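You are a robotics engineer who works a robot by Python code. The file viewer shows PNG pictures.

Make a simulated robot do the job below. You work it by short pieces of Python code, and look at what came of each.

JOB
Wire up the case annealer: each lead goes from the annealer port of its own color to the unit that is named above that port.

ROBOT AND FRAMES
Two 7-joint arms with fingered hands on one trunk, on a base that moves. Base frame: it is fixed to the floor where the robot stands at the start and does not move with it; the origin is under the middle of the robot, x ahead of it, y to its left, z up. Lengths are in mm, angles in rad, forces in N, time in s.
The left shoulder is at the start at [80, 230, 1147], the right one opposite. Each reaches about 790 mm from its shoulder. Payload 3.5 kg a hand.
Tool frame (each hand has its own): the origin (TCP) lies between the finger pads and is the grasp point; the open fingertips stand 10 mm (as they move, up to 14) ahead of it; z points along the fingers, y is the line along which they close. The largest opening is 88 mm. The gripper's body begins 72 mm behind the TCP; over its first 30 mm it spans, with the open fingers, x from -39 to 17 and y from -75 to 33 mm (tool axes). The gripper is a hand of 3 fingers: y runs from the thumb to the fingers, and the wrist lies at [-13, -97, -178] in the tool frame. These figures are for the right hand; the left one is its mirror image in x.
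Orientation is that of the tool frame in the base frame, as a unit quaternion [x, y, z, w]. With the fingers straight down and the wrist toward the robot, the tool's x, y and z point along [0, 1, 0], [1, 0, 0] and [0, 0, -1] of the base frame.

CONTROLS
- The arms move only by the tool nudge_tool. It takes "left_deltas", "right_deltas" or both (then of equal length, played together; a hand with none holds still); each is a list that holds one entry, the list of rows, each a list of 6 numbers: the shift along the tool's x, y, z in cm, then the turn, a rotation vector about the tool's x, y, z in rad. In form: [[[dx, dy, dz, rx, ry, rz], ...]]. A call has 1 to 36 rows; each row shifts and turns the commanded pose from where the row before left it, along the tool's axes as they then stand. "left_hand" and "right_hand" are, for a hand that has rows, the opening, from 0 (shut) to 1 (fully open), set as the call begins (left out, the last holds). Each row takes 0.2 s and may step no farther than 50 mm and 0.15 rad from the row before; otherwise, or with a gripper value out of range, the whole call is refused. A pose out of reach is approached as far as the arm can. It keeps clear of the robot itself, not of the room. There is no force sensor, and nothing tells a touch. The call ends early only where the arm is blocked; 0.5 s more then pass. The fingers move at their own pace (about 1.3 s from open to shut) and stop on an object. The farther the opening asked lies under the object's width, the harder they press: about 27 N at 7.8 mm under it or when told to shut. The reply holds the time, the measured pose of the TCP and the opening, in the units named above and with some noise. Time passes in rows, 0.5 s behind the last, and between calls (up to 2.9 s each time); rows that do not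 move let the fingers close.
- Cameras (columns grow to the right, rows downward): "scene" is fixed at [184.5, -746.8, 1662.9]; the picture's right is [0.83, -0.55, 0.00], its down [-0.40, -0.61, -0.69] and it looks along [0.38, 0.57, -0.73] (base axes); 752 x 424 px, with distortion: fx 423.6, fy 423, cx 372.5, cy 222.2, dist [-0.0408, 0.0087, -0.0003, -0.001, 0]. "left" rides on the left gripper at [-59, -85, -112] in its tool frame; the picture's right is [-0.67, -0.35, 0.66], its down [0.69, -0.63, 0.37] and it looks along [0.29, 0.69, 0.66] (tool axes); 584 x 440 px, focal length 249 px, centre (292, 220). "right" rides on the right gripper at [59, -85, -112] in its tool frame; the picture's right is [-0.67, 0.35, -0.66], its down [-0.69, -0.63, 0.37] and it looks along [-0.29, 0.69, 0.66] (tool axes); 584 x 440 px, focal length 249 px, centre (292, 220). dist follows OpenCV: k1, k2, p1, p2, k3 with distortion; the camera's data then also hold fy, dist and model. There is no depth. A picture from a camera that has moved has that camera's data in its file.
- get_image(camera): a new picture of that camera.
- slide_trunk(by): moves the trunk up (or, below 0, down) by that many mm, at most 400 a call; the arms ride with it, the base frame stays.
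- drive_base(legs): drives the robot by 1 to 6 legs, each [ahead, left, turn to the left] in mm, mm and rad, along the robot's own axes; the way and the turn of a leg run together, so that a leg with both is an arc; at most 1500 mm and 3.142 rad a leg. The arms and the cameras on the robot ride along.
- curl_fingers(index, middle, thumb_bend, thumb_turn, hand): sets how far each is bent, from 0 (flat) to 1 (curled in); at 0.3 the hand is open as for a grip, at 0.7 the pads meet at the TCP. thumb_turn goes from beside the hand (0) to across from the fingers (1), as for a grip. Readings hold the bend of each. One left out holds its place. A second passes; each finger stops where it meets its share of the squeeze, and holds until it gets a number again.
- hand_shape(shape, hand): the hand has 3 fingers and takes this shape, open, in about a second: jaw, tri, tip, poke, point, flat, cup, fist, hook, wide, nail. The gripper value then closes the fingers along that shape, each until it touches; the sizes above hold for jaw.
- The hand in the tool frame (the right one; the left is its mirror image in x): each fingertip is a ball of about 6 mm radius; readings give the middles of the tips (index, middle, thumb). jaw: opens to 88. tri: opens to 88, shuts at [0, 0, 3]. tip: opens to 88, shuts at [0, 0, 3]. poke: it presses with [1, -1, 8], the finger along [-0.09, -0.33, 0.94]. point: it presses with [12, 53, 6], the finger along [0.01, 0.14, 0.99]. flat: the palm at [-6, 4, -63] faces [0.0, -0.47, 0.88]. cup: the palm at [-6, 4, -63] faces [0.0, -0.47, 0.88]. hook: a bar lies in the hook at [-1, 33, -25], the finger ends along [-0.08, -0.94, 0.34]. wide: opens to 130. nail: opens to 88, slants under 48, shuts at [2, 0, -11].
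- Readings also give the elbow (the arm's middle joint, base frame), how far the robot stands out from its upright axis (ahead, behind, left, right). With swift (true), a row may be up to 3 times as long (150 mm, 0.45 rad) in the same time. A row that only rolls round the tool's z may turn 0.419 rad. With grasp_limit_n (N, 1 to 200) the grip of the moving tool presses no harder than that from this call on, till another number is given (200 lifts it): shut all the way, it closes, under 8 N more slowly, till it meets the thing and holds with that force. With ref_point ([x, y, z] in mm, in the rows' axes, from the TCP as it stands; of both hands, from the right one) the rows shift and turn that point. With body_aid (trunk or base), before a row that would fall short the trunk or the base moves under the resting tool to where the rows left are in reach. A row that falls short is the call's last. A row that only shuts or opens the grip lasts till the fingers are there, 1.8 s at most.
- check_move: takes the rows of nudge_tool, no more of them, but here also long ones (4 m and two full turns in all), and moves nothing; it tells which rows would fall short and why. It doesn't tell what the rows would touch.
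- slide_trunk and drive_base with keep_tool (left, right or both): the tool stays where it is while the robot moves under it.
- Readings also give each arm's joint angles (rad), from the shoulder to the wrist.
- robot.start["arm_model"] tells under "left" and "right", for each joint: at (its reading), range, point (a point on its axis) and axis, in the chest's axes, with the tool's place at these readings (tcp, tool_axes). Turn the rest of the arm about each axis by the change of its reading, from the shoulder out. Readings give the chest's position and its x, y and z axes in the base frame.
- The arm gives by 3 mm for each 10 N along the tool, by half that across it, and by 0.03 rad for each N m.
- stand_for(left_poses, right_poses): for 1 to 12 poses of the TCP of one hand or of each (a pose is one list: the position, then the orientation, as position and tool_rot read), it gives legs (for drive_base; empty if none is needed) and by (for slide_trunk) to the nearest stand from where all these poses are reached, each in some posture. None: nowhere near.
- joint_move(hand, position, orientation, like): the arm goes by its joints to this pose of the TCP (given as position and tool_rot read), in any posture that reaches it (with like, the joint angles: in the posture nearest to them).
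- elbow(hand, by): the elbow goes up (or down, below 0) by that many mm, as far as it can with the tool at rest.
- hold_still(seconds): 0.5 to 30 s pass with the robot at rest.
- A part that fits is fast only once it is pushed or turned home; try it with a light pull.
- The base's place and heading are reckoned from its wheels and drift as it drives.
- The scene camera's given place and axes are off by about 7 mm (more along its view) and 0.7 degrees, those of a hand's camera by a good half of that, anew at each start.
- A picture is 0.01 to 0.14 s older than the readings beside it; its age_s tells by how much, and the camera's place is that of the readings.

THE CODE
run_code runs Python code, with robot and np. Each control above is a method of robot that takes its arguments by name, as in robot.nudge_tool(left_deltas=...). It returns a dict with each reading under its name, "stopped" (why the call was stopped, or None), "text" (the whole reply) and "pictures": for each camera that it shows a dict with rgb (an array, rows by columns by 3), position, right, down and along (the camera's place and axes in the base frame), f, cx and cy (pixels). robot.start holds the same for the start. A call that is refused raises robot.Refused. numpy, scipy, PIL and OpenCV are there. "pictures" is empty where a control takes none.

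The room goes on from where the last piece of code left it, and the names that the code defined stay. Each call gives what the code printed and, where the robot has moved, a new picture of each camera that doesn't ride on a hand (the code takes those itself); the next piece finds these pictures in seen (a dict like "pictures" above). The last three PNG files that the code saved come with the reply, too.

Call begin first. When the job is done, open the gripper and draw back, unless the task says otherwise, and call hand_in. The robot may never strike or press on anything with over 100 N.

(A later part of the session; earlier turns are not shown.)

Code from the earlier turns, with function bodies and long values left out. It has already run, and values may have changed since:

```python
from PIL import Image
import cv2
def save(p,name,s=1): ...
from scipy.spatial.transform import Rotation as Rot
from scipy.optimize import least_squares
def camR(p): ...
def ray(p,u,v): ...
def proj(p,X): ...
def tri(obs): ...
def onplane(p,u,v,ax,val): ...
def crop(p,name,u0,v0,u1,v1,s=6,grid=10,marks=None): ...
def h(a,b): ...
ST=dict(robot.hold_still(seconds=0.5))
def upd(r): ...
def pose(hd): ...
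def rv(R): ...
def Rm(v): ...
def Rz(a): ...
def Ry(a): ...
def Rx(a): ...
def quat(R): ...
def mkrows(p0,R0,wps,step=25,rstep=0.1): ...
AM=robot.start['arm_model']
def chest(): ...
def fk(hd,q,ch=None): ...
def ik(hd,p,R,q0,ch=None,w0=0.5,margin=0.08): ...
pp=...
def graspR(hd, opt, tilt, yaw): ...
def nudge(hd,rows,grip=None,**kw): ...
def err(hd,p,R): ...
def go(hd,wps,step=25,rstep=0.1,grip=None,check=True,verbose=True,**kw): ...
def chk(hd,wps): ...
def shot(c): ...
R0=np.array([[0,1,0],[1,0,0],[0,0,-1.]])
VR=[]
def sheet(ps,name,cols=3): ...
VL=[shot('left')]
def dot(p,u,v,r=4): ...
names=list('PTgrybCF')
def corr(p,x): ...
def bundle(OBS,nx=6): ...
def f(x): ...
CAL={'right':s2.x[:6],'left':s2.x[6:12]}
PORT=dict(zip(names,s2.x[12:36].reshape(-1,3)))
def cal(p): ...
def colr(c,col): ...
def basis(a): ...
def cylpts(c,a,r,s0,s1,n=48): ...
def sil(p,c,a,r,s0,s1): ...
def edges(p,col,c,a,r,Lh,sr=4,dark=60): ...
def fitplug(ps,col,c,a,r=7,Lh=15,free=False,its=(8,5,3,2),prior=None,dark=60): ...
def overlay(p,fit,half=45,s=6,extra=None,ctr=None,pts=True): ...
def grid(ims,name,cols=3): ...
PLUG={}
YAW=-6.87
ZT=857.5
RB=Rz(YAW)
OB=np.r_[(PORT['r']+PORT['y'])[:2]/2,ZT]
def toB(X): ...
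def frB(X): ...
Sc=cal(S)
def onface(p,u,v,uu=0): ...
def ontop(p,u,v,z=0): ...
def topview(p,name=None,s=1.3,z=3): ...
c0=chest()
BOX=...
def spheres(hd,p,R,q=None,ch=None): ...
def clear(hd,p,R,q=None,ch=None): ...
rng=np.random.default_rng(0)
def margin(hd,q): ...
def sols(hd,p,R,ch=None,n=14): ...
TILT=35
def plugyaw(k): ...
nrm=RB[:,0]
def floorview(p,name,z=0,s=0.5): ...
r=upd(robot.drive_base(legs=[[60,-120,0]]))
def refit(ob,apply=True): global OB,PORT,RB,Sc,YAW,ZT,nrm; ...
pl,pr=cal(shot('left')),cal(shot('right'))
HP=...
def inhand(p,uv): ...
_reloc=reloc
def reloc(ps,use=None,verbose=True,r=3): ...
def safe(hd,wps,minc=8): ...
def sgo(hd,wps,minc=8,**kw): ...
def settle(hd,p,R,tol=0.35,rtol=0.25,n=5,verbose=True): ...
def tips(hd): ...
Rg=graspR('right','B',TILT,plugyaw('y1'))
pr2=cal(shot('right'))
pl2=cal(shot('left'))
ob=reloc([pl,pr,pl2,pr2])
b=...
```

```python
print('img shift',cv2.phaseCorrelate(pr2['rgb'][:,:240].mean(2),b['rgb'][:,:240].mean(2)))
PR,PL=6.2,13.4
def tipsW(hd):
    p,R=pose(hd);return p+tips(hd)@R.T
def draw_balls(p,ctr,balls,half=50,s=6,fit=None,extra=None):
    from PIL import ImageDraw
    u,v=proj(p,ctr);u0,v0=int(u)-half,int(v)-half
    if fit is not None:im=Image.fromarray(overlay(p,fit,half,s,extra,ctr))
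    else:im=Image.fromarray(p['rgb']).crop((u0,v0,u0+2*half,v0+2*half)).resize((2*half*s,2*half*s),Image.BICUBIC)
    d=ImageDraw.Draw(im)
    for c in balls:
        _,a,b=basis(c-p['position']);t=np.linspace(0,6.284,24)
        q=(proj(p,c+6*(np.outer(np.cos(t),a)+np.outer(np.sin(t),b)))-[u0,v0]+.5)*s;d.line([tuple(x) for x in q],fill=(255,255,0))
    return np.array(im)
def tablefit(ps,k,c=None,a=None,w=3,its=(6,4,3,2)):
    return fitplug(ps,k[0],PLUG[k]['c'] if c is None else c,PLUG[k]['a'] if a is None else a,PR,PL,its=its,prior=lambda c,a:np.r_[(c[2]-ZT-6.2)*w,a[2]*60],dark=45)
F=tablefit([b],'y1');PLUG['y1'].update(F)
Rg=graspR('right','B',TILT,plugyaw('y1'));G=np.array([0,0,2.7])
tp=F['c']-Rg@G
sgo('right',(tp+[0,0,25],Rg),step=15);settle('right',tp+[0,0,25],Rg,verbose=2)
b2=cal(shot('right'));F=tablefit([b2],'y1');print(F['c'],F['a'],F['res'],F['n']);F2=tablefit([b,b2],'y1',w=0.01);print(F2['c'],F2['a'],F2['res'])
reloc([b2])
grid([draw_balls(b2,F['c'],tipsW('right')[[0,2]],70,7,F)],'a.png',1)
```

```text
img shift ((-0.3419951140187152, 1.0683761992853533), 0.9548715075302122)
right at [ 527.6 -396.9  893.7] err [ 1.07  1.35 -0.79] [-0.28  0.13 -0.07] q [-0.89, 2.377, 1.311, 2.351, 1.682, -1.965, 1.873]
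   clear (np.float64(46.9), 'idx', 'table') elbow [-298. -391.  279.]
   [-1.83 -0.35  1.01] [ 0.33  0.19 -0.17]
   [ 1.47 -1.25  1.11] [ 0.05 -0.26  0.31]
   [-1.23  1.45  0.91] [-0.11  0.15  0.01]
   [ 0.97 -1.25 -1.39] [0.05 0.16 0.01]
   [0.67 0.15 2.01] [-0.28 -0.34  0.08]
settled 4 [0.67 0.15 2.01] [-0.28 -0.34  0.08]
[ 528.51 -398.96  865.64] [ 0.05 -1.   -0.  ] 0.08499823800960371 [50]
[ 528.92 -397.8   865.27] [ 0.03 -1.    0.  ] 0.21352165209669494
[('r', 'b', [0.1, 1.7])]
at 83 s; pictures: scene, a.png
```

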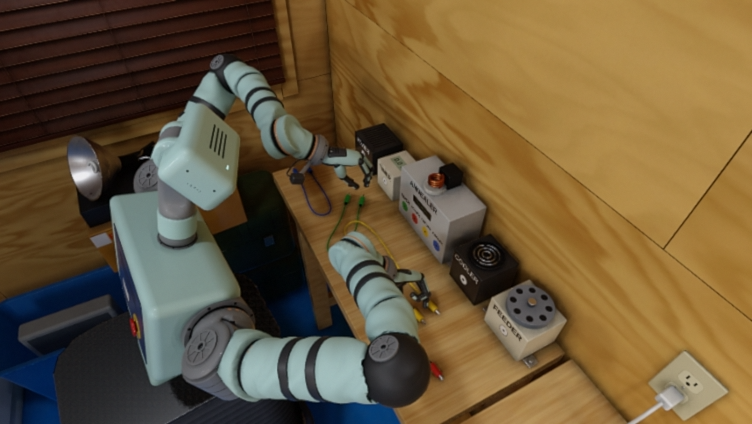

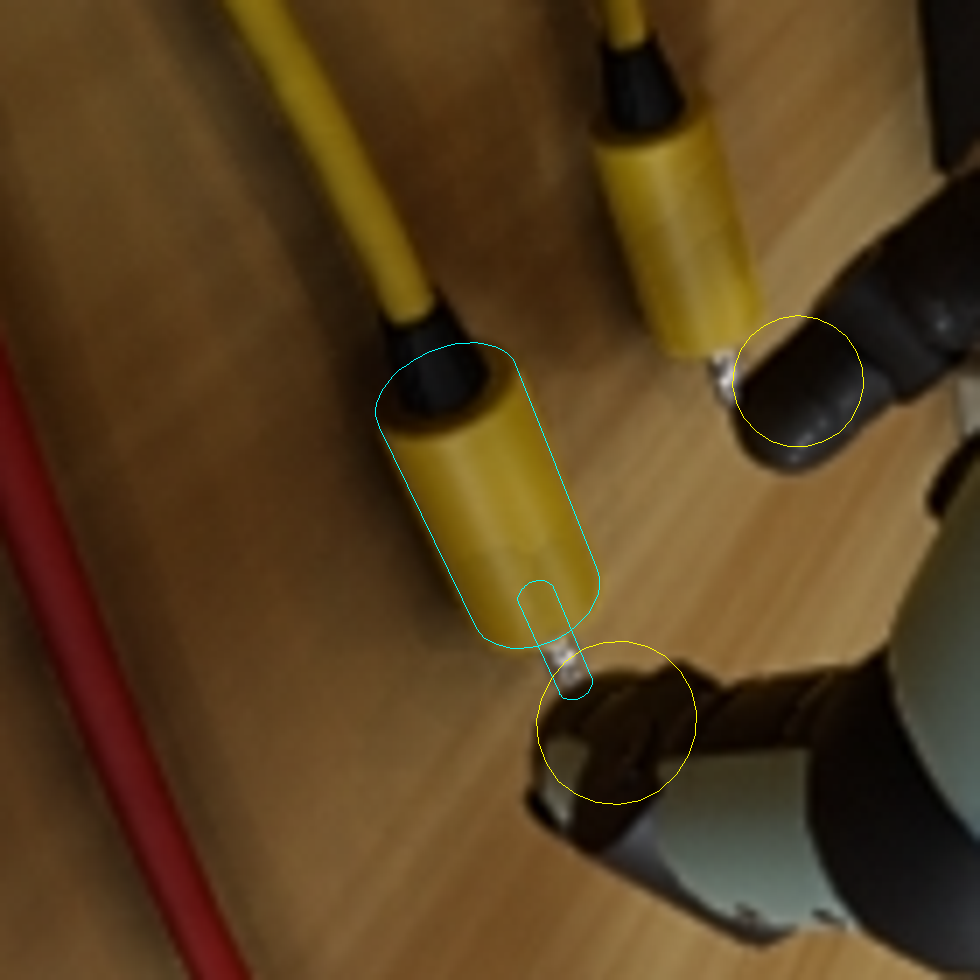

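```python
def step(hd,d,w=(0,0,0),n=1,grip=None,**kw):
    p,R=pose(hd);row=[float(x) for x in np.r_[R.T@np.array(d,float)/10/n,R.T@np.radians(np.array(w,float))/n]]
    return nudge(hd,[row]*n,grip,**kw)
def hit(p,u,v):
    o,d=ray(p,u,v);o=toB(o);d=d@RB;best=None
    for k,(lo,hi) in BOX.items():
        if k not in('table','A','C','F','T','P','wall','table2'):continue
        t0=(np.array(lo)-o)/d;t1=(np.array(hi)-o)/d;a=np.minimum(t0,t1).max();b=np.maximum(t0,t1).min()
        if 0<a<b and(best is None or a<best):best=a
    return None if best is None else frB(o+best*d)
def feats(p):
    g=cv2.cvtColor(p['rgb'],cv2.COLOR_RGB2GRAY);m=np.full(g.shape,255,np.uint8);hp=HP.copy()
    if p['cam']=='left':hp[:,0]=584-hp[:,0]
    cv2.fillPoly(m,[hp.astype(np.int32)],0);m=cv2.erode(m,np.ones((31,31),np.uint8))
    f=cv2.goodFeaturesToTrack(g,150,0.01,8,mask=m)[:,0];X=[hit(p,*x) for x in f];ok=[x is not None for x in X]
    return g,f[ok],np.array([x for x in X if x is not None])
def vo(p0,ft,p1):
    g,f,X=ft;g1=cv2.cvtColor(p1['rgb'],cv2.COLOR_RGB2GRAY)
    g1=np.clip(g1*(g.mean()/g1.mean()),0,255).astype(np.uint8)
    f1,st,_=cv2.calcOpticalFlowPyrLK(g,g1,f.reshape(-1,1,2),None,winSize=(15,15),maxLevel=3);ok=st[:,0]>0
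    s=least_squares(lambda x:(proj(corr(p0,x),X[ok])-f1[ok,0]).ravel(),np.zeros(6),loss='cauchy',f_scale=0.15)
    return corr(p0,s.x)
def tcp_from(p0,T0,p1): return p1['position']+camR(p1).T@(camR(p0)@(T0-p0['position']))
p0=cal(shot('right'));ft=feats(p0);T0=pose('right')[0];cum=np.zeros(3)
for d in[(0,0,0),(0,0,0),(0,0,1),(0,0,1),(0,0,1),(0,0,-1),(0,0,-1),(0,0,-1),(1,0,0),(1,0,0),(-1,0,0),(-1,0,0),(0,.5,0),(0,.5,0),(0,-.5,0),(0,-.5,0),None,None]:
    if d is None:upd(robot.hold_still(seconds=1))
    else:step('right',d);cum+=d
    p1=cal(shot('right'));v=vo(p0,ft,p1)
    print(cum,'read',pose('right')[0]-T0,'cam',tcp_from(p0,T0,p1)-T0,'true',tcp_from(p0,T0,v)-T0)
```

```text
[0. 0. 0.] read [0.  0.1 0.1] cam [0.   0.21 0.08] true [0.04 0.11 0.04]
[0. 0. 0.] read [0.  0.1 0.1] cam [0.   0.12 0.07] true [0.06 0.07 0.07]
[0. 0. 1.] read [0.3 0.1 0.4] cam [0.3  0.12 0.37] true [0.25 0.08 0.33]
[0. 0. 2.] read [ 1.6 -0.3  2.1] cam [1.6  0.44 2.19] true [0.71 0.05 1.85]
[0. 0. 3.] read [ 1.  -0.4  3.7] cam [1.36 0.86 2.74] true [ 1.05 -0.02  3.34]
[0. 0. 2.] read [0.9 0.6 1.7] cam [1.5  0.93 2.7 ] true [0.51 0.48 2.63]
[0. 0. 1.] read [ 0.9 -0.6  2.3] cam [1.27 2.15 1.98] true [0.7  0.39 1.77]
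[0. 0. 0.] read [0.1 0.  0. ] cam [ 1.17 -0.33 -0.  ] true [ 0.43 -0.44 -0.12]
[1. 0. 0.] read [2.7 0.7 0.8] cam [ 2.53  0.7  -0.91] true [1.45 0.08 0.36]
[2. 0. 0.] read [2.1 0.9 1.6] cam [3.14 2.34 0.49] true [2.66 0.6  1.01]
[1. 0. 0.] read [ 1.5 -0.8  0. ] cam [ 1.02  0.89 -0.4 ] true [1.35 0.36 0.28]
[0. 0. 0.] read [ 0.  -0.1  0.7] cam [1.5  1.31 0.07] true [ 0.43 -0.07  0.95]
[0.  0.5 0. ] read [0.8 0.5 1.9] cam [1.75 2.73 0.21] true [0.72 0.95 0.52]
[0. 1. 0.] read [0.8 0.3 2. ] cam [1.76 2.65 0.19] true [0.75 0.76 0.76]
[0.  0.5 0. ] read [0.8 0.4 1.9] cam [1.75 2.65 0.18] true [0.76 0.79 0.68]
[0. 0. 0.] read [ 1.3 -0.6  0. ] cam [ 2.19  1.81 -1.26] true [ 0.37 -0.13 -0.03]
[0. 0. 0.] read [ 1.3 -0.6  0. ] cam [ 2.2   1.8  -1.23] true [ 0.38 -0.13  0.03]
[0. 0. 0.] read [ 1.3 -0.6  0. ] cam [ 2.2   1.8  -1.23] true [ 0.37 -0.11  0.02]
at 92 s; pictures: scene
```

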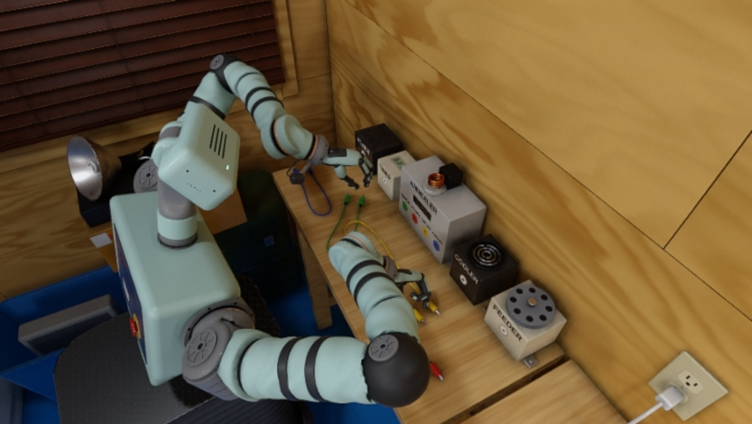

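```python
def rawpose(hd): return np.array(ST[hd+'_position'],float),Rot.from_quat(ST[hd+'_tool_rot']).as_matrix()
EST={hd:rawpose(hd) for hd in('left','right')}
def pose(hd): return EST[hd][0].copy(),EST[hd][1].copy()
def resync():
    for hd in EST:EST[hd]=rawpose(hd)
def nudge(hd,rows,grip=None,K=None,**kw):
    r=None
    for i in range(0,len(rows),36):
        rr=rows[i:i+36];a={hd+'_deltas':[rr]}
        if grip is not None and i==0:a[hd+'_hand']=grip
        r=upd(robot.nudge_tool(**a,**kw))
        p,R=pose(hd);L=0
        for x in rr:p=p+R@np.array(x[:3])*10;R=R@Rm(x[3:]);L+=np.linalg.norm(x[:3])*10+np.linalg.norm(x[3:])*200
        pm,Rr=rawpose(hd);k=(0.6 if L>60 else 0.3 if L>0.9 else 0) if K is None else K
        short=np.linalg.norm(pm-p)>5 or np.linalg.norm(rv(Rr@R.T))>0.03
        if short or r.get('stopped'):k=1;print('  DEVIATION',hd,pm-p,np.degrees(rv(Rr@R.T)),r['text'][:200].replace('\n',' '))
        EST[hd]=(p+k*(pm-p),Rm(k*rv(Rr@R.T))@R)
        if short or r.get('stopped'):break
    return r
F=tablefit([b,b2,p1],'y1');PLUG['y1'].update(F);print(F['c'],F['a'])
Rg=graspR('right','B',TILT,plugyaw('y1'));tp=F['c']-Rg@G
go('right',(tp+[0,0,12],Rg),step=8);go('right',(tp+[0,0,5],Rg),step=5)
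def probe(hd,ds):
    p0=cal(shot(hd));ft=feats(p0);T0=pose(hd)[0];cum=np.zeros(3)
    for d in ds:
        step(hd,d,K=0);cum+=d;p1=cal(shot(hd));v=vo(p0,ft,p1)
        print(cum,'read',rawpose(hd)[0],'true',tcp_from(p0,T0,v)-T0,'tips',tips(hd)[[0,2]].ravel())
    return p1
print('target',tp)
p1=probe('right',[(0,0,-1.5)]*4)
F=tablefit([p1],'y1');print(F['c'],F['a'],tipsW('right'))
grid([draw_balls(p1,F['c'],tipsW('right')[[0,2]],70,7,F)],'a.png',1)
```

```text
[ 528.7  -397.44  865.73] [ 0.03 -1.    0.  ]
right at [ 528.58 -395.83  879.9 ] err [ 0.08 -0.06  0.04] [ 0.07 -0.07 -0.06] q [-0.876, 2.389, 1.295, 2.358, 1.686, -1.979, 1.897]
right at [ 528.34 -395.17  872.57] err [ 0.32 -0.72  0.37] [ 0.07 -0.07 -0.06] q [-0.887, 2.398, 1.281, 2.358, 1.665, -1.97, 1.909]
target [ 528.66 -395.89  867.94]
[ 0.   0.  -1.5] read [ 528.3 -395.5  872.3] true [-0.07  0.22 -1.5 ] tips [ -0.2  19.2   3.3  -0.1 -19.8   2.1]
[ 0.  0. -3.] read [ 525.8 -395.4  869.8] true [-0.59 -0.48 -3.31] tips [ -0.2  19.2   3.3  -0.1 -19.8   2.1]
[ 0.   0.  -4.5] read [ 528.1 -395.4  869.4] true [ 0.22  0.13 -3.92] tips [  0.1  17.8   3.7  -0.1 -19.8   2.1]
[ 0.  0. -6.] read [ 527.8 -395.1  869. ] true [-0.13  0.41 -4.44] tips [  0.5  19.    2.7  -1.5 -19.9   2.3]
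[ 528.49 -397.13  865.66] [ 0.04 -1.    0.  ] [[ 547.36 -395.76  864.05]
 [ 525.04 -380.04  903.05]
 [ 508.52 -398.3   865.57]]
at 95 s; pictures: scene, a.png
```

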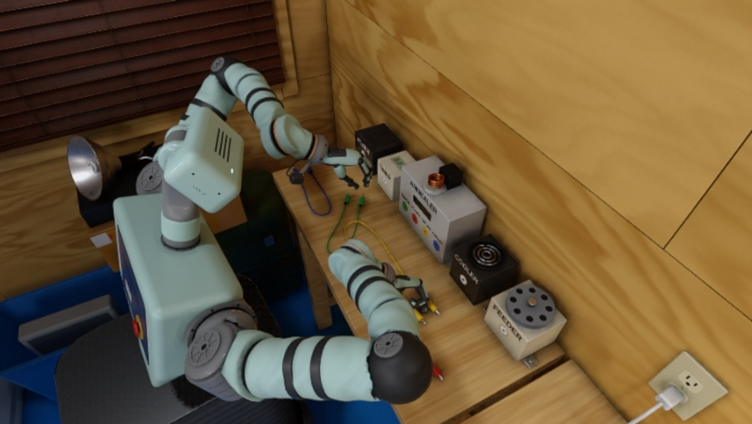

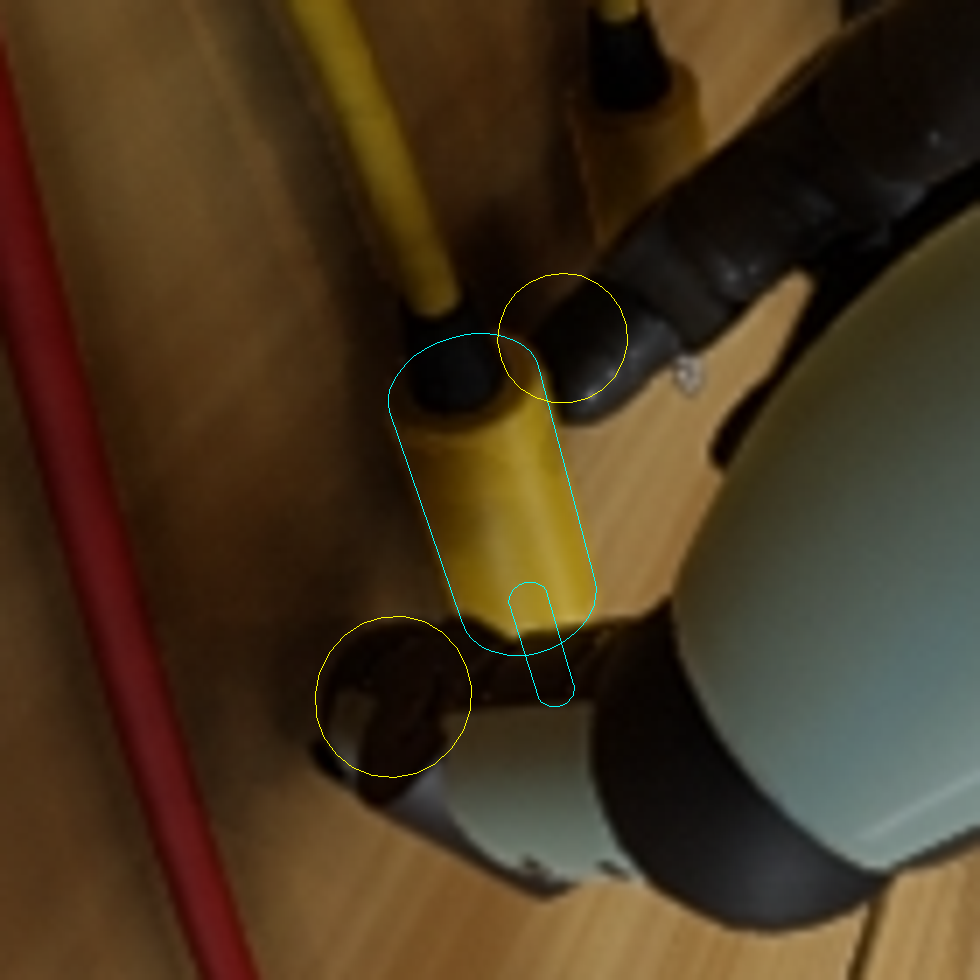

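```python
step('right',(0,0,1),K=0)
def grip(hd,g,n=1,**kw):
    r=nudge(hd,[[0.]*6]*n,g,**kw);print('width',ST[hd+'_grip_width'],'tips',tips(hd).tolist());return r
grip('right',0.0,grasp_limit_n=20)
g0=cal(shot('right'))
step('right',(0,0,10),n=3);g1=cal(shot('right'));print(ST['right_grip_width'],tips('right'))
ims=[]
for g in(g0,g1):
    c=g['position']+camR(g).T@camR(p1)@(F['c']-p1['position'])
    Fi=fitplug([g],'y',c,F['a'],PR,PL,its=(5,3,2),dark=45);print(Fi['c'],Fi['a'],Fi['n'])
    ims.append(draw_balls(g,c,[],50,7,Fi))
grid(ims,'a.png',2)
```

```text
width 11.4 tips [[0.6, 15.3, 4.3], [-8.5, -2.9, -38.6], [-0.4, -11.6, 3.4]]
6.4 [[  1.   12.7   4.5]
 [ -7.2  -3.1 -46.1]
 [ -1.   -8.2   1.8]]
[ 528.41 -395.92  865.51] [ 0.03 -1.   -0.02] [14]
[ 554.09 -409.15  858.29] [-0.41 -0.87  0.26] [16]
at 98 s; pictures: scene, a.png
```

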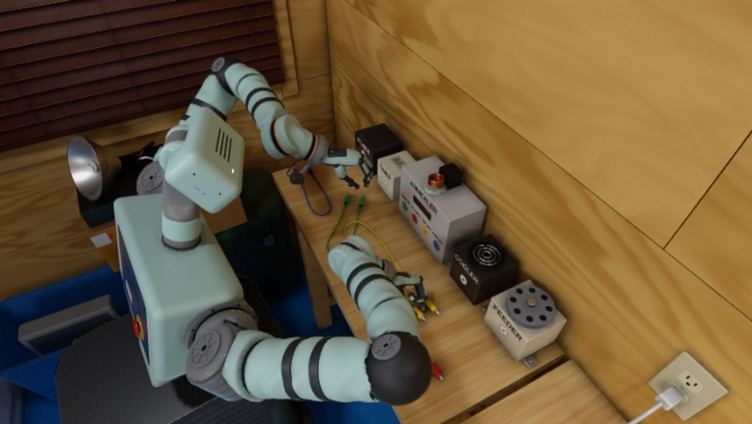

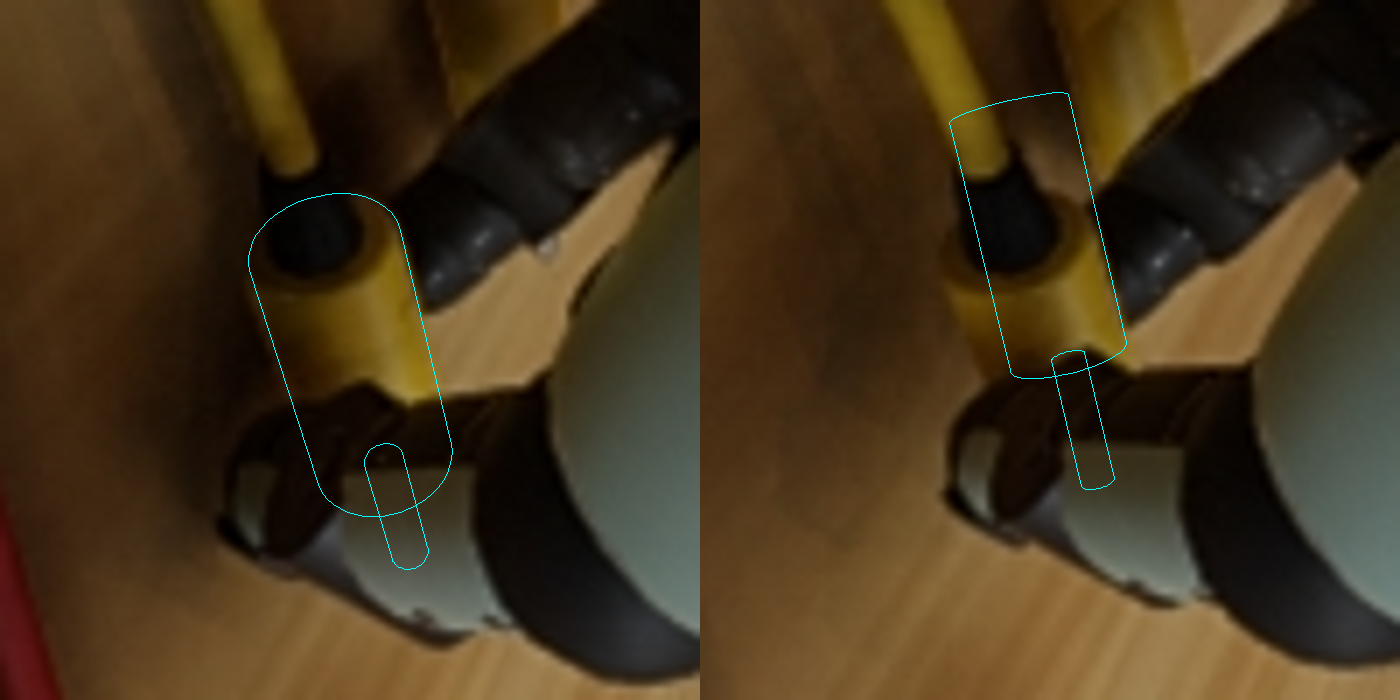

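```python
def camT(hd):
    m=-1 if hd=='left' else 1
    if hd not in CAMT:
        Ts=[(v['position'],camR(v).T,np.array(v['st'][hd+'_position']),Rot.from_quat(v['st'][hd+'_tool_rot']).as_matrix()) for v in(VR if hd=='right' else VL)]
        t=np.mean([R.T@(c-p) for c,C,p,R in Ts],0);C=Rot.from_matrix([R.T@C for c,C,p,R in Ts]).mean().as_matrix();CAMT[hd]=(t,C)
    t,C=CAMT[hd];return t+C@CAL[hd][:3],C@Rm(CAL[hd][3:]/1000)
CAMT={}
for hd in('left','right'):camT(hd);print(CAMT[hd][0],CAMT[hd][1].T.round(3).tolist())
def vcam(hd,p,R):
    t,C=camT(hd);C=R@C;return dict(position=p+R@t,right=C[:,0],down=C[:,1],along=C[:,2],f=248.8,cx=292.,cy=220.,cam=hd)
def other(hd):return 'left' if hd=='right' else 'right'
def allsph(hd,p,R,q):
    return spheres(hd,p,R,q)+[('tips',p+R@np.array([0,0,-4.]),17)]
def mutual(A,B):
    a=np.array([c for _,c,_ in A]);b=np.array([c for _,c,_ in B]);return (np.linalg.norm(a[:,None]-b[None],axis=2)-np.array([r for *_,r in A])[:,None]-np.array([r for *_,r in B])[None]).min()
BLO=lambda:(np.array([v[0] for v in BOX.values()]),np.array([v[1] for v in BOX.values()]))
def envd(A):
    lo,hi=BLO();b=toB(np.array([c for _,c,_ in A]))[:,None];return (np.linalg.norm(np.maximum(np.maximum(lo-b,b-hi),0),axis=2)-np.array([r for *_,r in A])[:,None]).min(1)
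def obsplan(hd,target,az,el,dist,work=None,n=5,verbose=True):
    # az: degrees from the face plane toward the robot, on the observer's own side
    s=1 if hd=='left' else -1;a,e=np.radians([az,el]);d=RB@np.array([-np.sin(a)*np.cos(e),s*np.cos(a)*np.cos(e),np.sin(e)]);want=target+dist*d
    o=other(hd);W=[]
    for p,R in(work or[pose(o)]):W+=allsph(o,p,R,ik(o,p,R,ST[o+'_joint angles'],w0=.3)[0])
    rg=np.array(AM[hd]['range']);q0=np.array(ST[hd+'_joint angles']);ch=chest()
    def f(q):
        p,R,_,_=fk(hd,q,ch);c=vcam(hd,p,R);A=allsph(hd,p,R,q)
        x=camR(c)@(target-c['position']);x/=np.linalg.norm(x);t=np.array([s*0.42,-0.22,1]);t/=np.linalg.norm(t)
        ang=np.degrees(np.arccos(np.clip(x@t,-1,1)))
        return np.r_[(c['position']-want)/10,max(ang-11,0)*1.0,ang*.05,np.maximum(35-envd(A),0)/2,max(35-mutual(A,W),0)/2,(q-q0)*.5]
    best=None
    for i in range(n):
        qs=np.clip(q0+(rng.normal(0,.5,7) if i else 0),rg[:,0]+.21,rg[:,1]-.21);r=least_squares(f,qs,bounds=(rg[:,0]+.2,rg[:,1]-.2),max_nfev=50)
        if best is None or r.cost<best.cost:best=r
    q=best.x;p,R,_,_=fk(hd,q,ch);U,_,Vt=np.linalg.svd(R);R=U@Vt;c=vcam(hd,p,R);A=allsph(hd,p,R,q)
    if verbose:print('obs',hd,'tcpB',toB(p).round(),'camB',toB(c['position']).round(),'want',toB(want).round(),'px',proj(c,target).round(),'env',envd(A).min().round(),'mut',mutual(A,W).round(),'q',q,'turn',np.degrees(np.linalg.norm(rv(R@pose(hd)[1].T))).round())
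    return p,R
step('right',(0,0,30),n=4);print(ST['right_grip_width'],tips('right'))
Ri=graspR('right','B',TILT,YAW)
wF=[(PORT['F']-d*nrm-Ri@G,Ri) for d in(14,45)]
for az,el,ds in((20,25,150),(35,30,160),(10,45,150)):
    w=obsplan('left',PORT['F']-10*nrm,az,el,ds,wF)
print(chk('right',[(frB([-70,-280,55]),Ri),wF[1],wF[0]])['text'])
```

```text
[ -58.94  -85.49 -112.28] [[-0.67, -0.349, 0.655], [0.686, -0.629, 0.366], [0.285, 0.695, 0.661]]
[  59.53  -84.95 -111.39] [[-0.67, 0.349, -0.655], [-0.685, -0.63, 0.366], [-0.285, 0.694, 0.661]]
6.0 [[ -0.1  10.8   4.1]
 [ -7.5  -1.5 -48.6]
 [  1.3  -8.7   3.8]]
obs left tcpB [-122. -257.   72.] camB [ -50. -161.  159.] want [ -56. -197.  103.] px [462. 127.] env 33.0 mut 33.0 q [ 1.95  0.05 -1.17  0.99  2.3  -1.07  2.75] turn 136.0
obs left tcpB [-141. -288.   68.] camB [-104. -185.  168.] want [ -89. -212.  120.] px [458. 122.] env 33.0 mut 33.0 q [ 2.46  0.03 -1.83  1.18  2.66 -0.41  2.8 ] turn 137.0
obs left tcpB [-103. -248.   58.] camB [ -36. -198.  180.] want [ -28. -221.  146.] px [457. 131.] env 34.0 mut 34.0 q [ 2.17 -0.2  -1.25  0.36  2.59 -1.54  2.38] turn 113.0
every row is in reach
right fingertips at the last pose, as now bent (base frame): [[625.0, -523.0, 899.0], [599.0, -533.0, 946.0], [622.0, -543.0, 899.0]]
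at 99 s; pictures: scene
```

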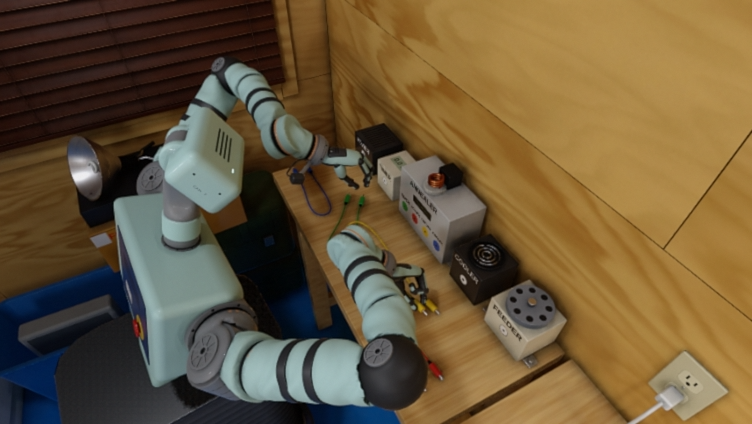

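```python
CAMT['left']=(np.array([-59.2,-85.2,-111.9]),CAMT['left'][1]);CAMT['right']=(np.array([59.2,-85.2,-111.9]),CAMT['right'][1])
def obsplan(hd,target,az,el,dist,work=None,n=3,verbose=True,wt=0.03):
    s=1 if hd=='left' else -1;a,e=np.radians([az,el]);d=RB@np.array([-np.sin(a)*np.cos(e),s*np.cos(a)*np.cos(e),np.sin(e)]);want=target+dist*d
    o=other(hd);W=[]
    for p,R in(work or[pose(o)]):W+=allsph(o,p,R,ik(o,p,R,ST[o+'_joint angles'],w0=.3)[0])
    rg=np.array(AM[hd]['range']);q0=np.array(ST[hd+'_joint angles']);ch=chest();Rn=pose(hd)[1]
    def f(q):
        p,R,_,_=fk(hd,q,ch);c=vcam(hd,p,R);A=allsph(hd,p,R,q)
        x=camR(c)@(target-c['position']);x=x/max(x[2],20);u=s*x[0]*249;v=x[1]*249
        return np.r_[(c['position']-want)/10,max(u-215,0)/3,max(60-u,0)/3,max(abs(v)-150,0)/3,np.maximum(35-envd(A),0)/2,max(35-mutual(A,W),0)/2,(q-q0)*.5,np.degrees(rv(R@Rn.T))*wt,np.maximum(0.6-q[3],0)*20]
    best=None
    for i in range(n):
        qs=np.clip(q0+(rng.normal(0,.3,7) if i else 0),rg[:,0]+.21,rg[:,1]-.21);r=least_squares(f,qs,bounds=(rg[:,0]+.2,rg[:,1]-.2),max_nfev=50)
        if best is None or r.cost<best.cost:best=r
    q=best.x;p,R,_,_=fk(hd,q,ch);U,_,Vt=np.linalg.svd(R);R=U@Vt;c=vcam(hd,p,R);A=allsph(hd,p,R,q)
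    if verbose:print('obs',hd,'tcpB',toB(p).round(),'camB',toB(c['position']).round(),'want',toB(want).round(),'px',proj(c,target).round(),'env',envd(A).min().round(),'mut',mutual(A,W).round(),'q',q,'turn',np.degrees(np.linalg.norm(rv(R@Rn.T))).round(),'z',R[:,2])
    return p,R
sgo('right',[(frB([-100,-260,58]),graspR('right','B',TILT,-50)),(PORT['F']-58*nrm-Ri@G,Ri)],step=12,rstep=0.06)
print(ST['right_grip_width'],tips('right'))
ws=[obsplan('left',PORT['F']-20*nrm,az,el,ds,wF) for az,el,ds in((20,25,150),(35,30,160),(10,45,150))]
save(shot('right'),'a.png',2)
```

```text
right at [ 577.81 -528.92  900.94] err [ 0.32 -0.03  0.66] [-0.16  0.22  0.26] q [-0.634, 1.758, 0.918, 1.81, 2.623, -0.935, -1.45]
   clear (np.float64(53.9), 'idx', 'table') elbow [-436. -492.  212.]
6.9 [[  0.4  11.2   2.9]
 [ -7.5  -1.5 -48.6]
 [  0.2  -7.7   1.9]]
obs left tcpB [-100. -246.   50.] camB [ -85. -181.  182.] want [ -66. -197.  103.] px [352. 131.] env 32.0 mut 34.0 q [ 1.94  0.01 -1.11  0.88  2.03 -1.09  1.83] turn 85.0 z [-0.58 -0.72 -0.38]
obs left tcpB [ -72. -174.   47.] camB [-150. -221.  162.] want [ -99. -212.  120.] px [507.  70.] env 33.0 mut 91.0 q [ 2.18 -0.04 -1.27  1.02  1.6  -1.75  2.21] turn 35.0 z [ 0.01 -0.18 -0.98]
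obs left tcpB [ -72. -240.   49.] camB [ -49. -201.  189.] want [ -38. -221.  146.] px [439. 218.] env 34.0 mut 35.0 q [ 2.13 -0.1  -1.21  0.67  2.06 -1.37  2.59] turn 101.0 z [-0.25 -0.83 -0.51]
at 108 s; pictures: scene, a.png
```

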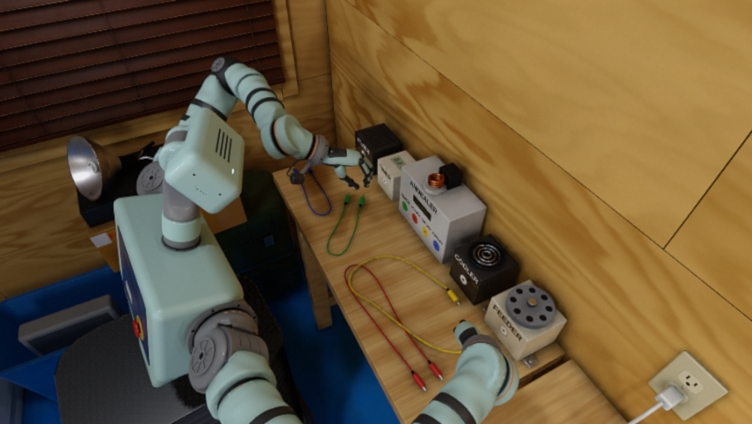

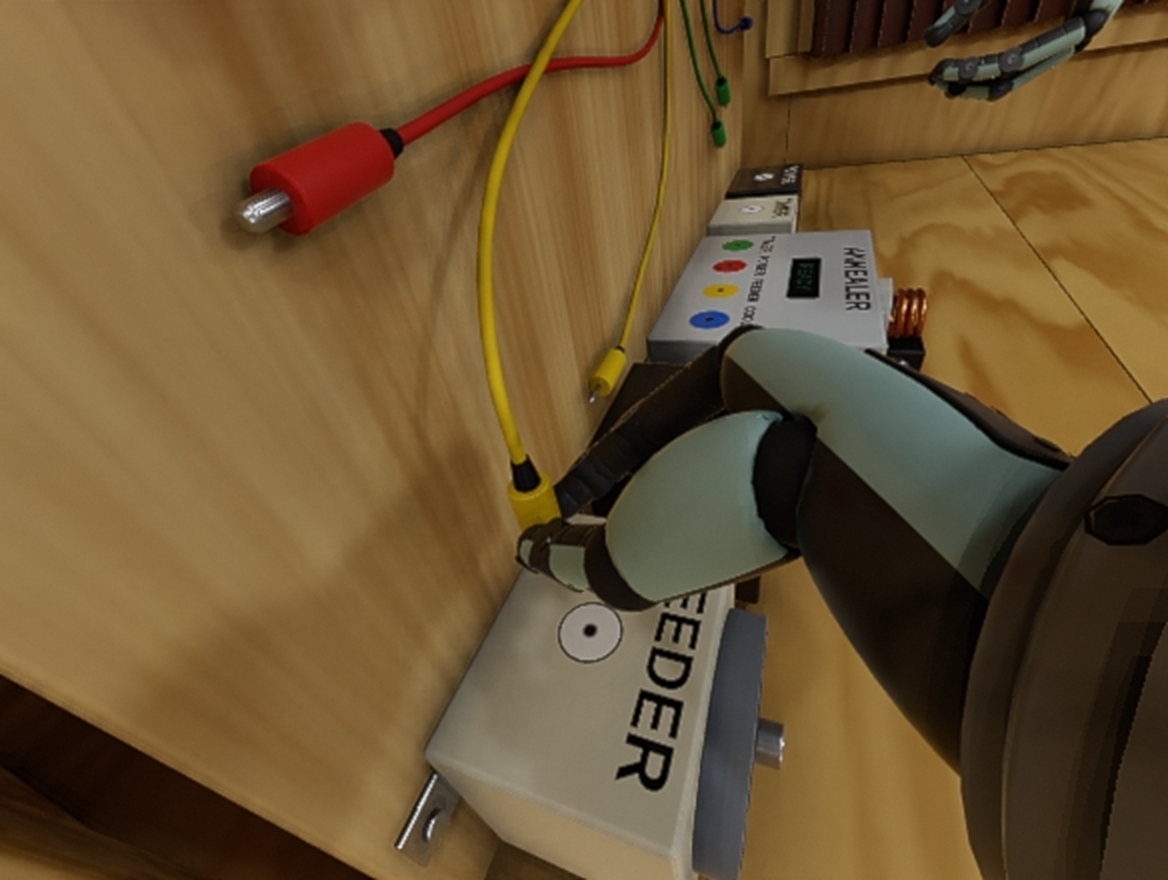

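```python
p,R=ws[1]
sgo('left',[(p+[-20,20,80],R),(p,R)])
upd(robot.hold_still(seconds=1))
l1,r1=cal(shot('left')),cal(shot('right'));reloc([l1,r1])
pp,RR=pose('right');c0=pp+RR@G
Fi=fitplug([l1,r1],'y',c0,nrm,PR,PL,its=(6,4,3,2),dark=45);print(toB(Fi['c']),Fi['a']@RB,Fi['n'],Fi['res'],toB(c0))
save(l1,'b.png',2)
grid([overlay(x,Fi,50,7,PORT['F'],Fi['c']+20*nrm) for x in(l1,r1)],'a.png',2)
```

```text
NOT SAFE left (np.float64(34.1), 'idx', 'C') left hand would fall short: row 6, 7, 8 (row 6: the arm would meet the robot's body; short by 18.0 mm and 0.052 rad; no clear posture reaches the last pose from here; it does with the base -71.0 mm ahead and -71.0 to the left; it does with the tool turned by [-0.175, -0.192, 0.035] rad about the base axes; with body_aid the robot looks for a place from which the rows are in reach)
Traceback (most recent call last):
  File "code25", line 3, in <module>
    sgo('left',[(p+[-20,20,80],R),(p,R)])
    ~~~^^^^^^^^^^^^^^^^^^^^^^^^^^^^^^^^^^
  File "code17", line 24, in sgo
    if not safe(hd,wps,minc):raise RuntimeError('unsafe')
                             ^^^^^^^^^^^^^^^^^^^^^^^^^^^^
RuntimeError: unsafe
at 111 s; pictures: scene
```

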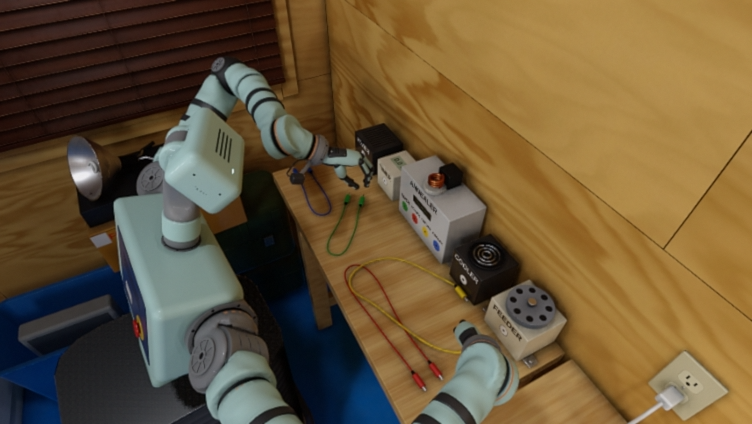

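```python
QMIN2=0.3
def obsplan(hd,target,az,el,dist,work=None,n=3,verbose=True,wt=0.03,mc=35):
    s=1 if hd=='left' else -1;a,e=np.radians([az,el]);d=RB@np.array([-np.sin(a)*np.cos(e),s*np.cos(a)*np.cos(e),np.sin(e)]);want=target+dist*d
    o=other(hd);W=[]
    for p,R in(work or[pose(o)]):W+=allsph(o,p,R,ik(o,p,R,ST[o+'_joint angles'],w0=.3)[0])
    rg=np.array(AM[hd]['range']);q0=np.array(ST[hd+'_joint angles']);ch=chest();Rn=pose(hd)[1]
    def f(q):
        p,R,pts,_=fk(hd,q,ch);c=vcam(hd,p,R);A=allsph(hd,p,R,q)
        x=camR(c)@(target-c['position']);x=x/max(x[2],20);u=s*x[0]*249;v=x[1]*249
        ey=s*((pts[3]-ch[0])@ch[1][:,1])
        return np.r_[(c['position']-want)/10,max(u-225,0)/3,max(60-u,0)/3,max(abs(v)-160,0)/3,np.maximum(mc-envd(A),0)/2,max(mc-mutual(A,W),0)/2,(q-q0)*.5,np.degrees(rv(R@Rn.T))*wt,np.maximum(0.6-q[3],0)*20,max(ELB-ey,0)/3]
    best=None
    for i in range(n):
        qs=np.clip(q0+(rng.normal(0,.3,7) if i else 0),rg[:,0]+.21,rg[:,1]-.21);r=least_squares(f,qs,bounds=(rg[:,0]+.2,rg[:,1]-.2),max_nfev=50)
        if best is None or r.cost<best.cost:best=r
    q=best.x;p,R,_,_=fk(hd,q,ch);U,_,Vt=np.linalg.svd(R);R=U@Vt;c=vcam(hd,p,R);A=allsph(hd,p,R,q)
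    if verbose:print('obs',hd,'tcpB',toB(p).round(),'camB',toB(c['position']).round(),'want',toB(want).round(),'px',proj(c,target).round(),'env',envd(A).min().round(),'mut',mutual(A,W).round(),'q',q,'turn',np.degrees(np.linalg.norm(rv(R@Rn.T))).round(),'z',R[:,2])
    return p,R
ELB=170
ws=[obsplan('left',PORT['F']-20*nrm,az,el,ds,wF) for az,el,ds in((20,25,150),(35,30,160),(10,45,150))]
for p,R in ws:print(safe('left',[(p+[-20,20,80],R),(p,R)]))
topview(dict(Sc,rgb=shot('scene')['rgb']),'a.png')
```

```text
obs left tcpB [ -87. -226.   57.] camB [-107. -125.  163.] want [ -66. -197.  103.] px [352. 191.] env 33.0 mut 50.0 q [ 1.85  0.24 -1.3   1.33  1.35 -0.5   2.34] turn 92.0 z [-0.37 -0.91 -0.17]
obs left tcpB [ -85. -222.   49.] camB [-134. -135.  158.] want [ -99. -212.  120.] px [362. 197.] env 34.0 mut 54.0 q [ 1.83  0.23 -1.28  1.4   1.02 -0.66  2.48] turn 78.0 z [-0.28 -0.9  -0.34]
obs left tcpB [ -85. -200.   56.] camB [ -79. -125.  183.] want [ -38. -221.  146.] px [412. 185.] env 33.0 mut 74.0 q [ 1.95  0.26 -1.29  1.27  1.83 -0.86  2.35] turn 95.0 z [-0.38 -0.88 -0.3 ]
True
True
True
at 111 s; pictures: scene, a.png
```

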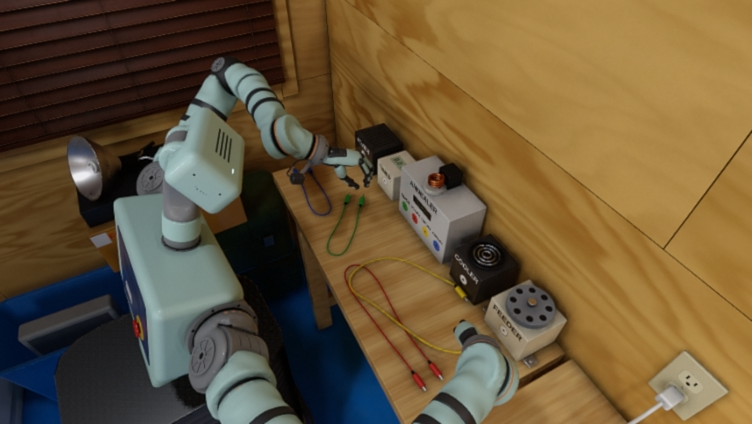

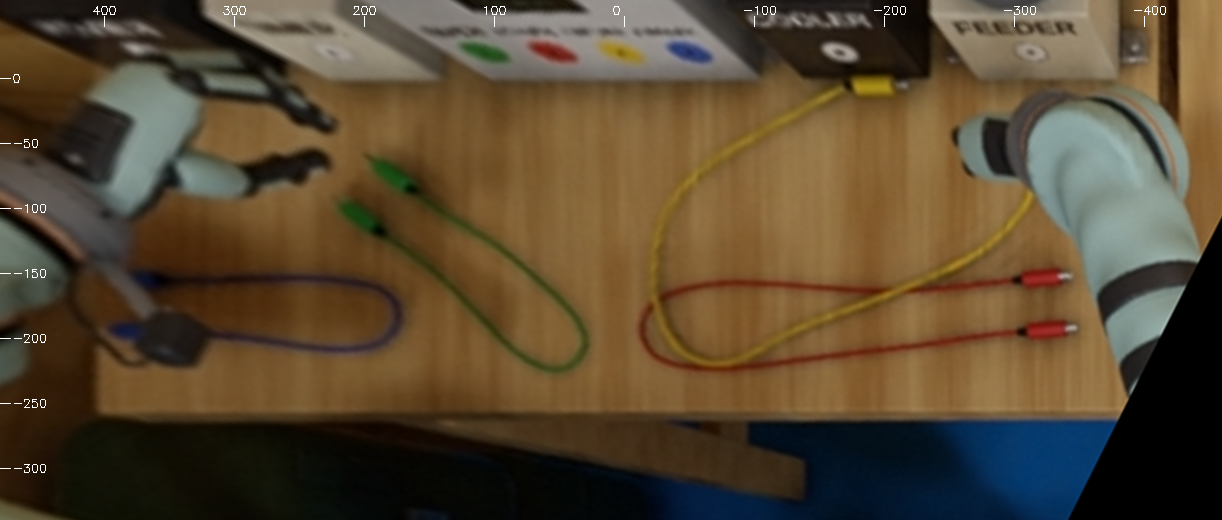

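```python
p,R=ws[2]
sgo('left',[(p+[-20,20,80],R),(p,R)])
upd(robot.hold_still(seconds=1))
l1,r1=cal(shot('left')),cal(shot('right'));reloc([l1,r1])
pp,RR=pose('right');c0=pp+RR@G
Fi=fitplug([l1,r1],'y',c0,nrm,PR,PL,its=(6,4,3,2),dark=45);print(toB(Fi['c']),Fi['a']@RB,Fi['n'],Fi['res'],toB(c0))
save(l1,'b.png',2)
grid([overlay(x,Fi,50,7,PORT['F'],Fi['c']+20*nrm) for x in(l1,r1)],'a.png',2)
```

```text
left at [ 567.62 -401.53  916.33] err [-0.72 -0.65 -0.71] [0.14 0.13 0.08] q [1.965, 0.284, -1.304, 1.297, 1.827, -0.838, 2.358]
   clear (np.float64(34.2), 'mid', 'table') elbow [-220.  234.  173.]
[('l', 'b', [5.0, 2.6]), ('l', 'C', [3.8, 3.0]), ('l', 'F', [1.8, 2.1])]
[ -60.6  -329.45   37.89] [ 0.98 -0.11  0.14] [7, 38] 0.2097204995614561 [ -57.91 -325.14   39.27]
at 116 s; pictures: scene, b.png, a.png
```

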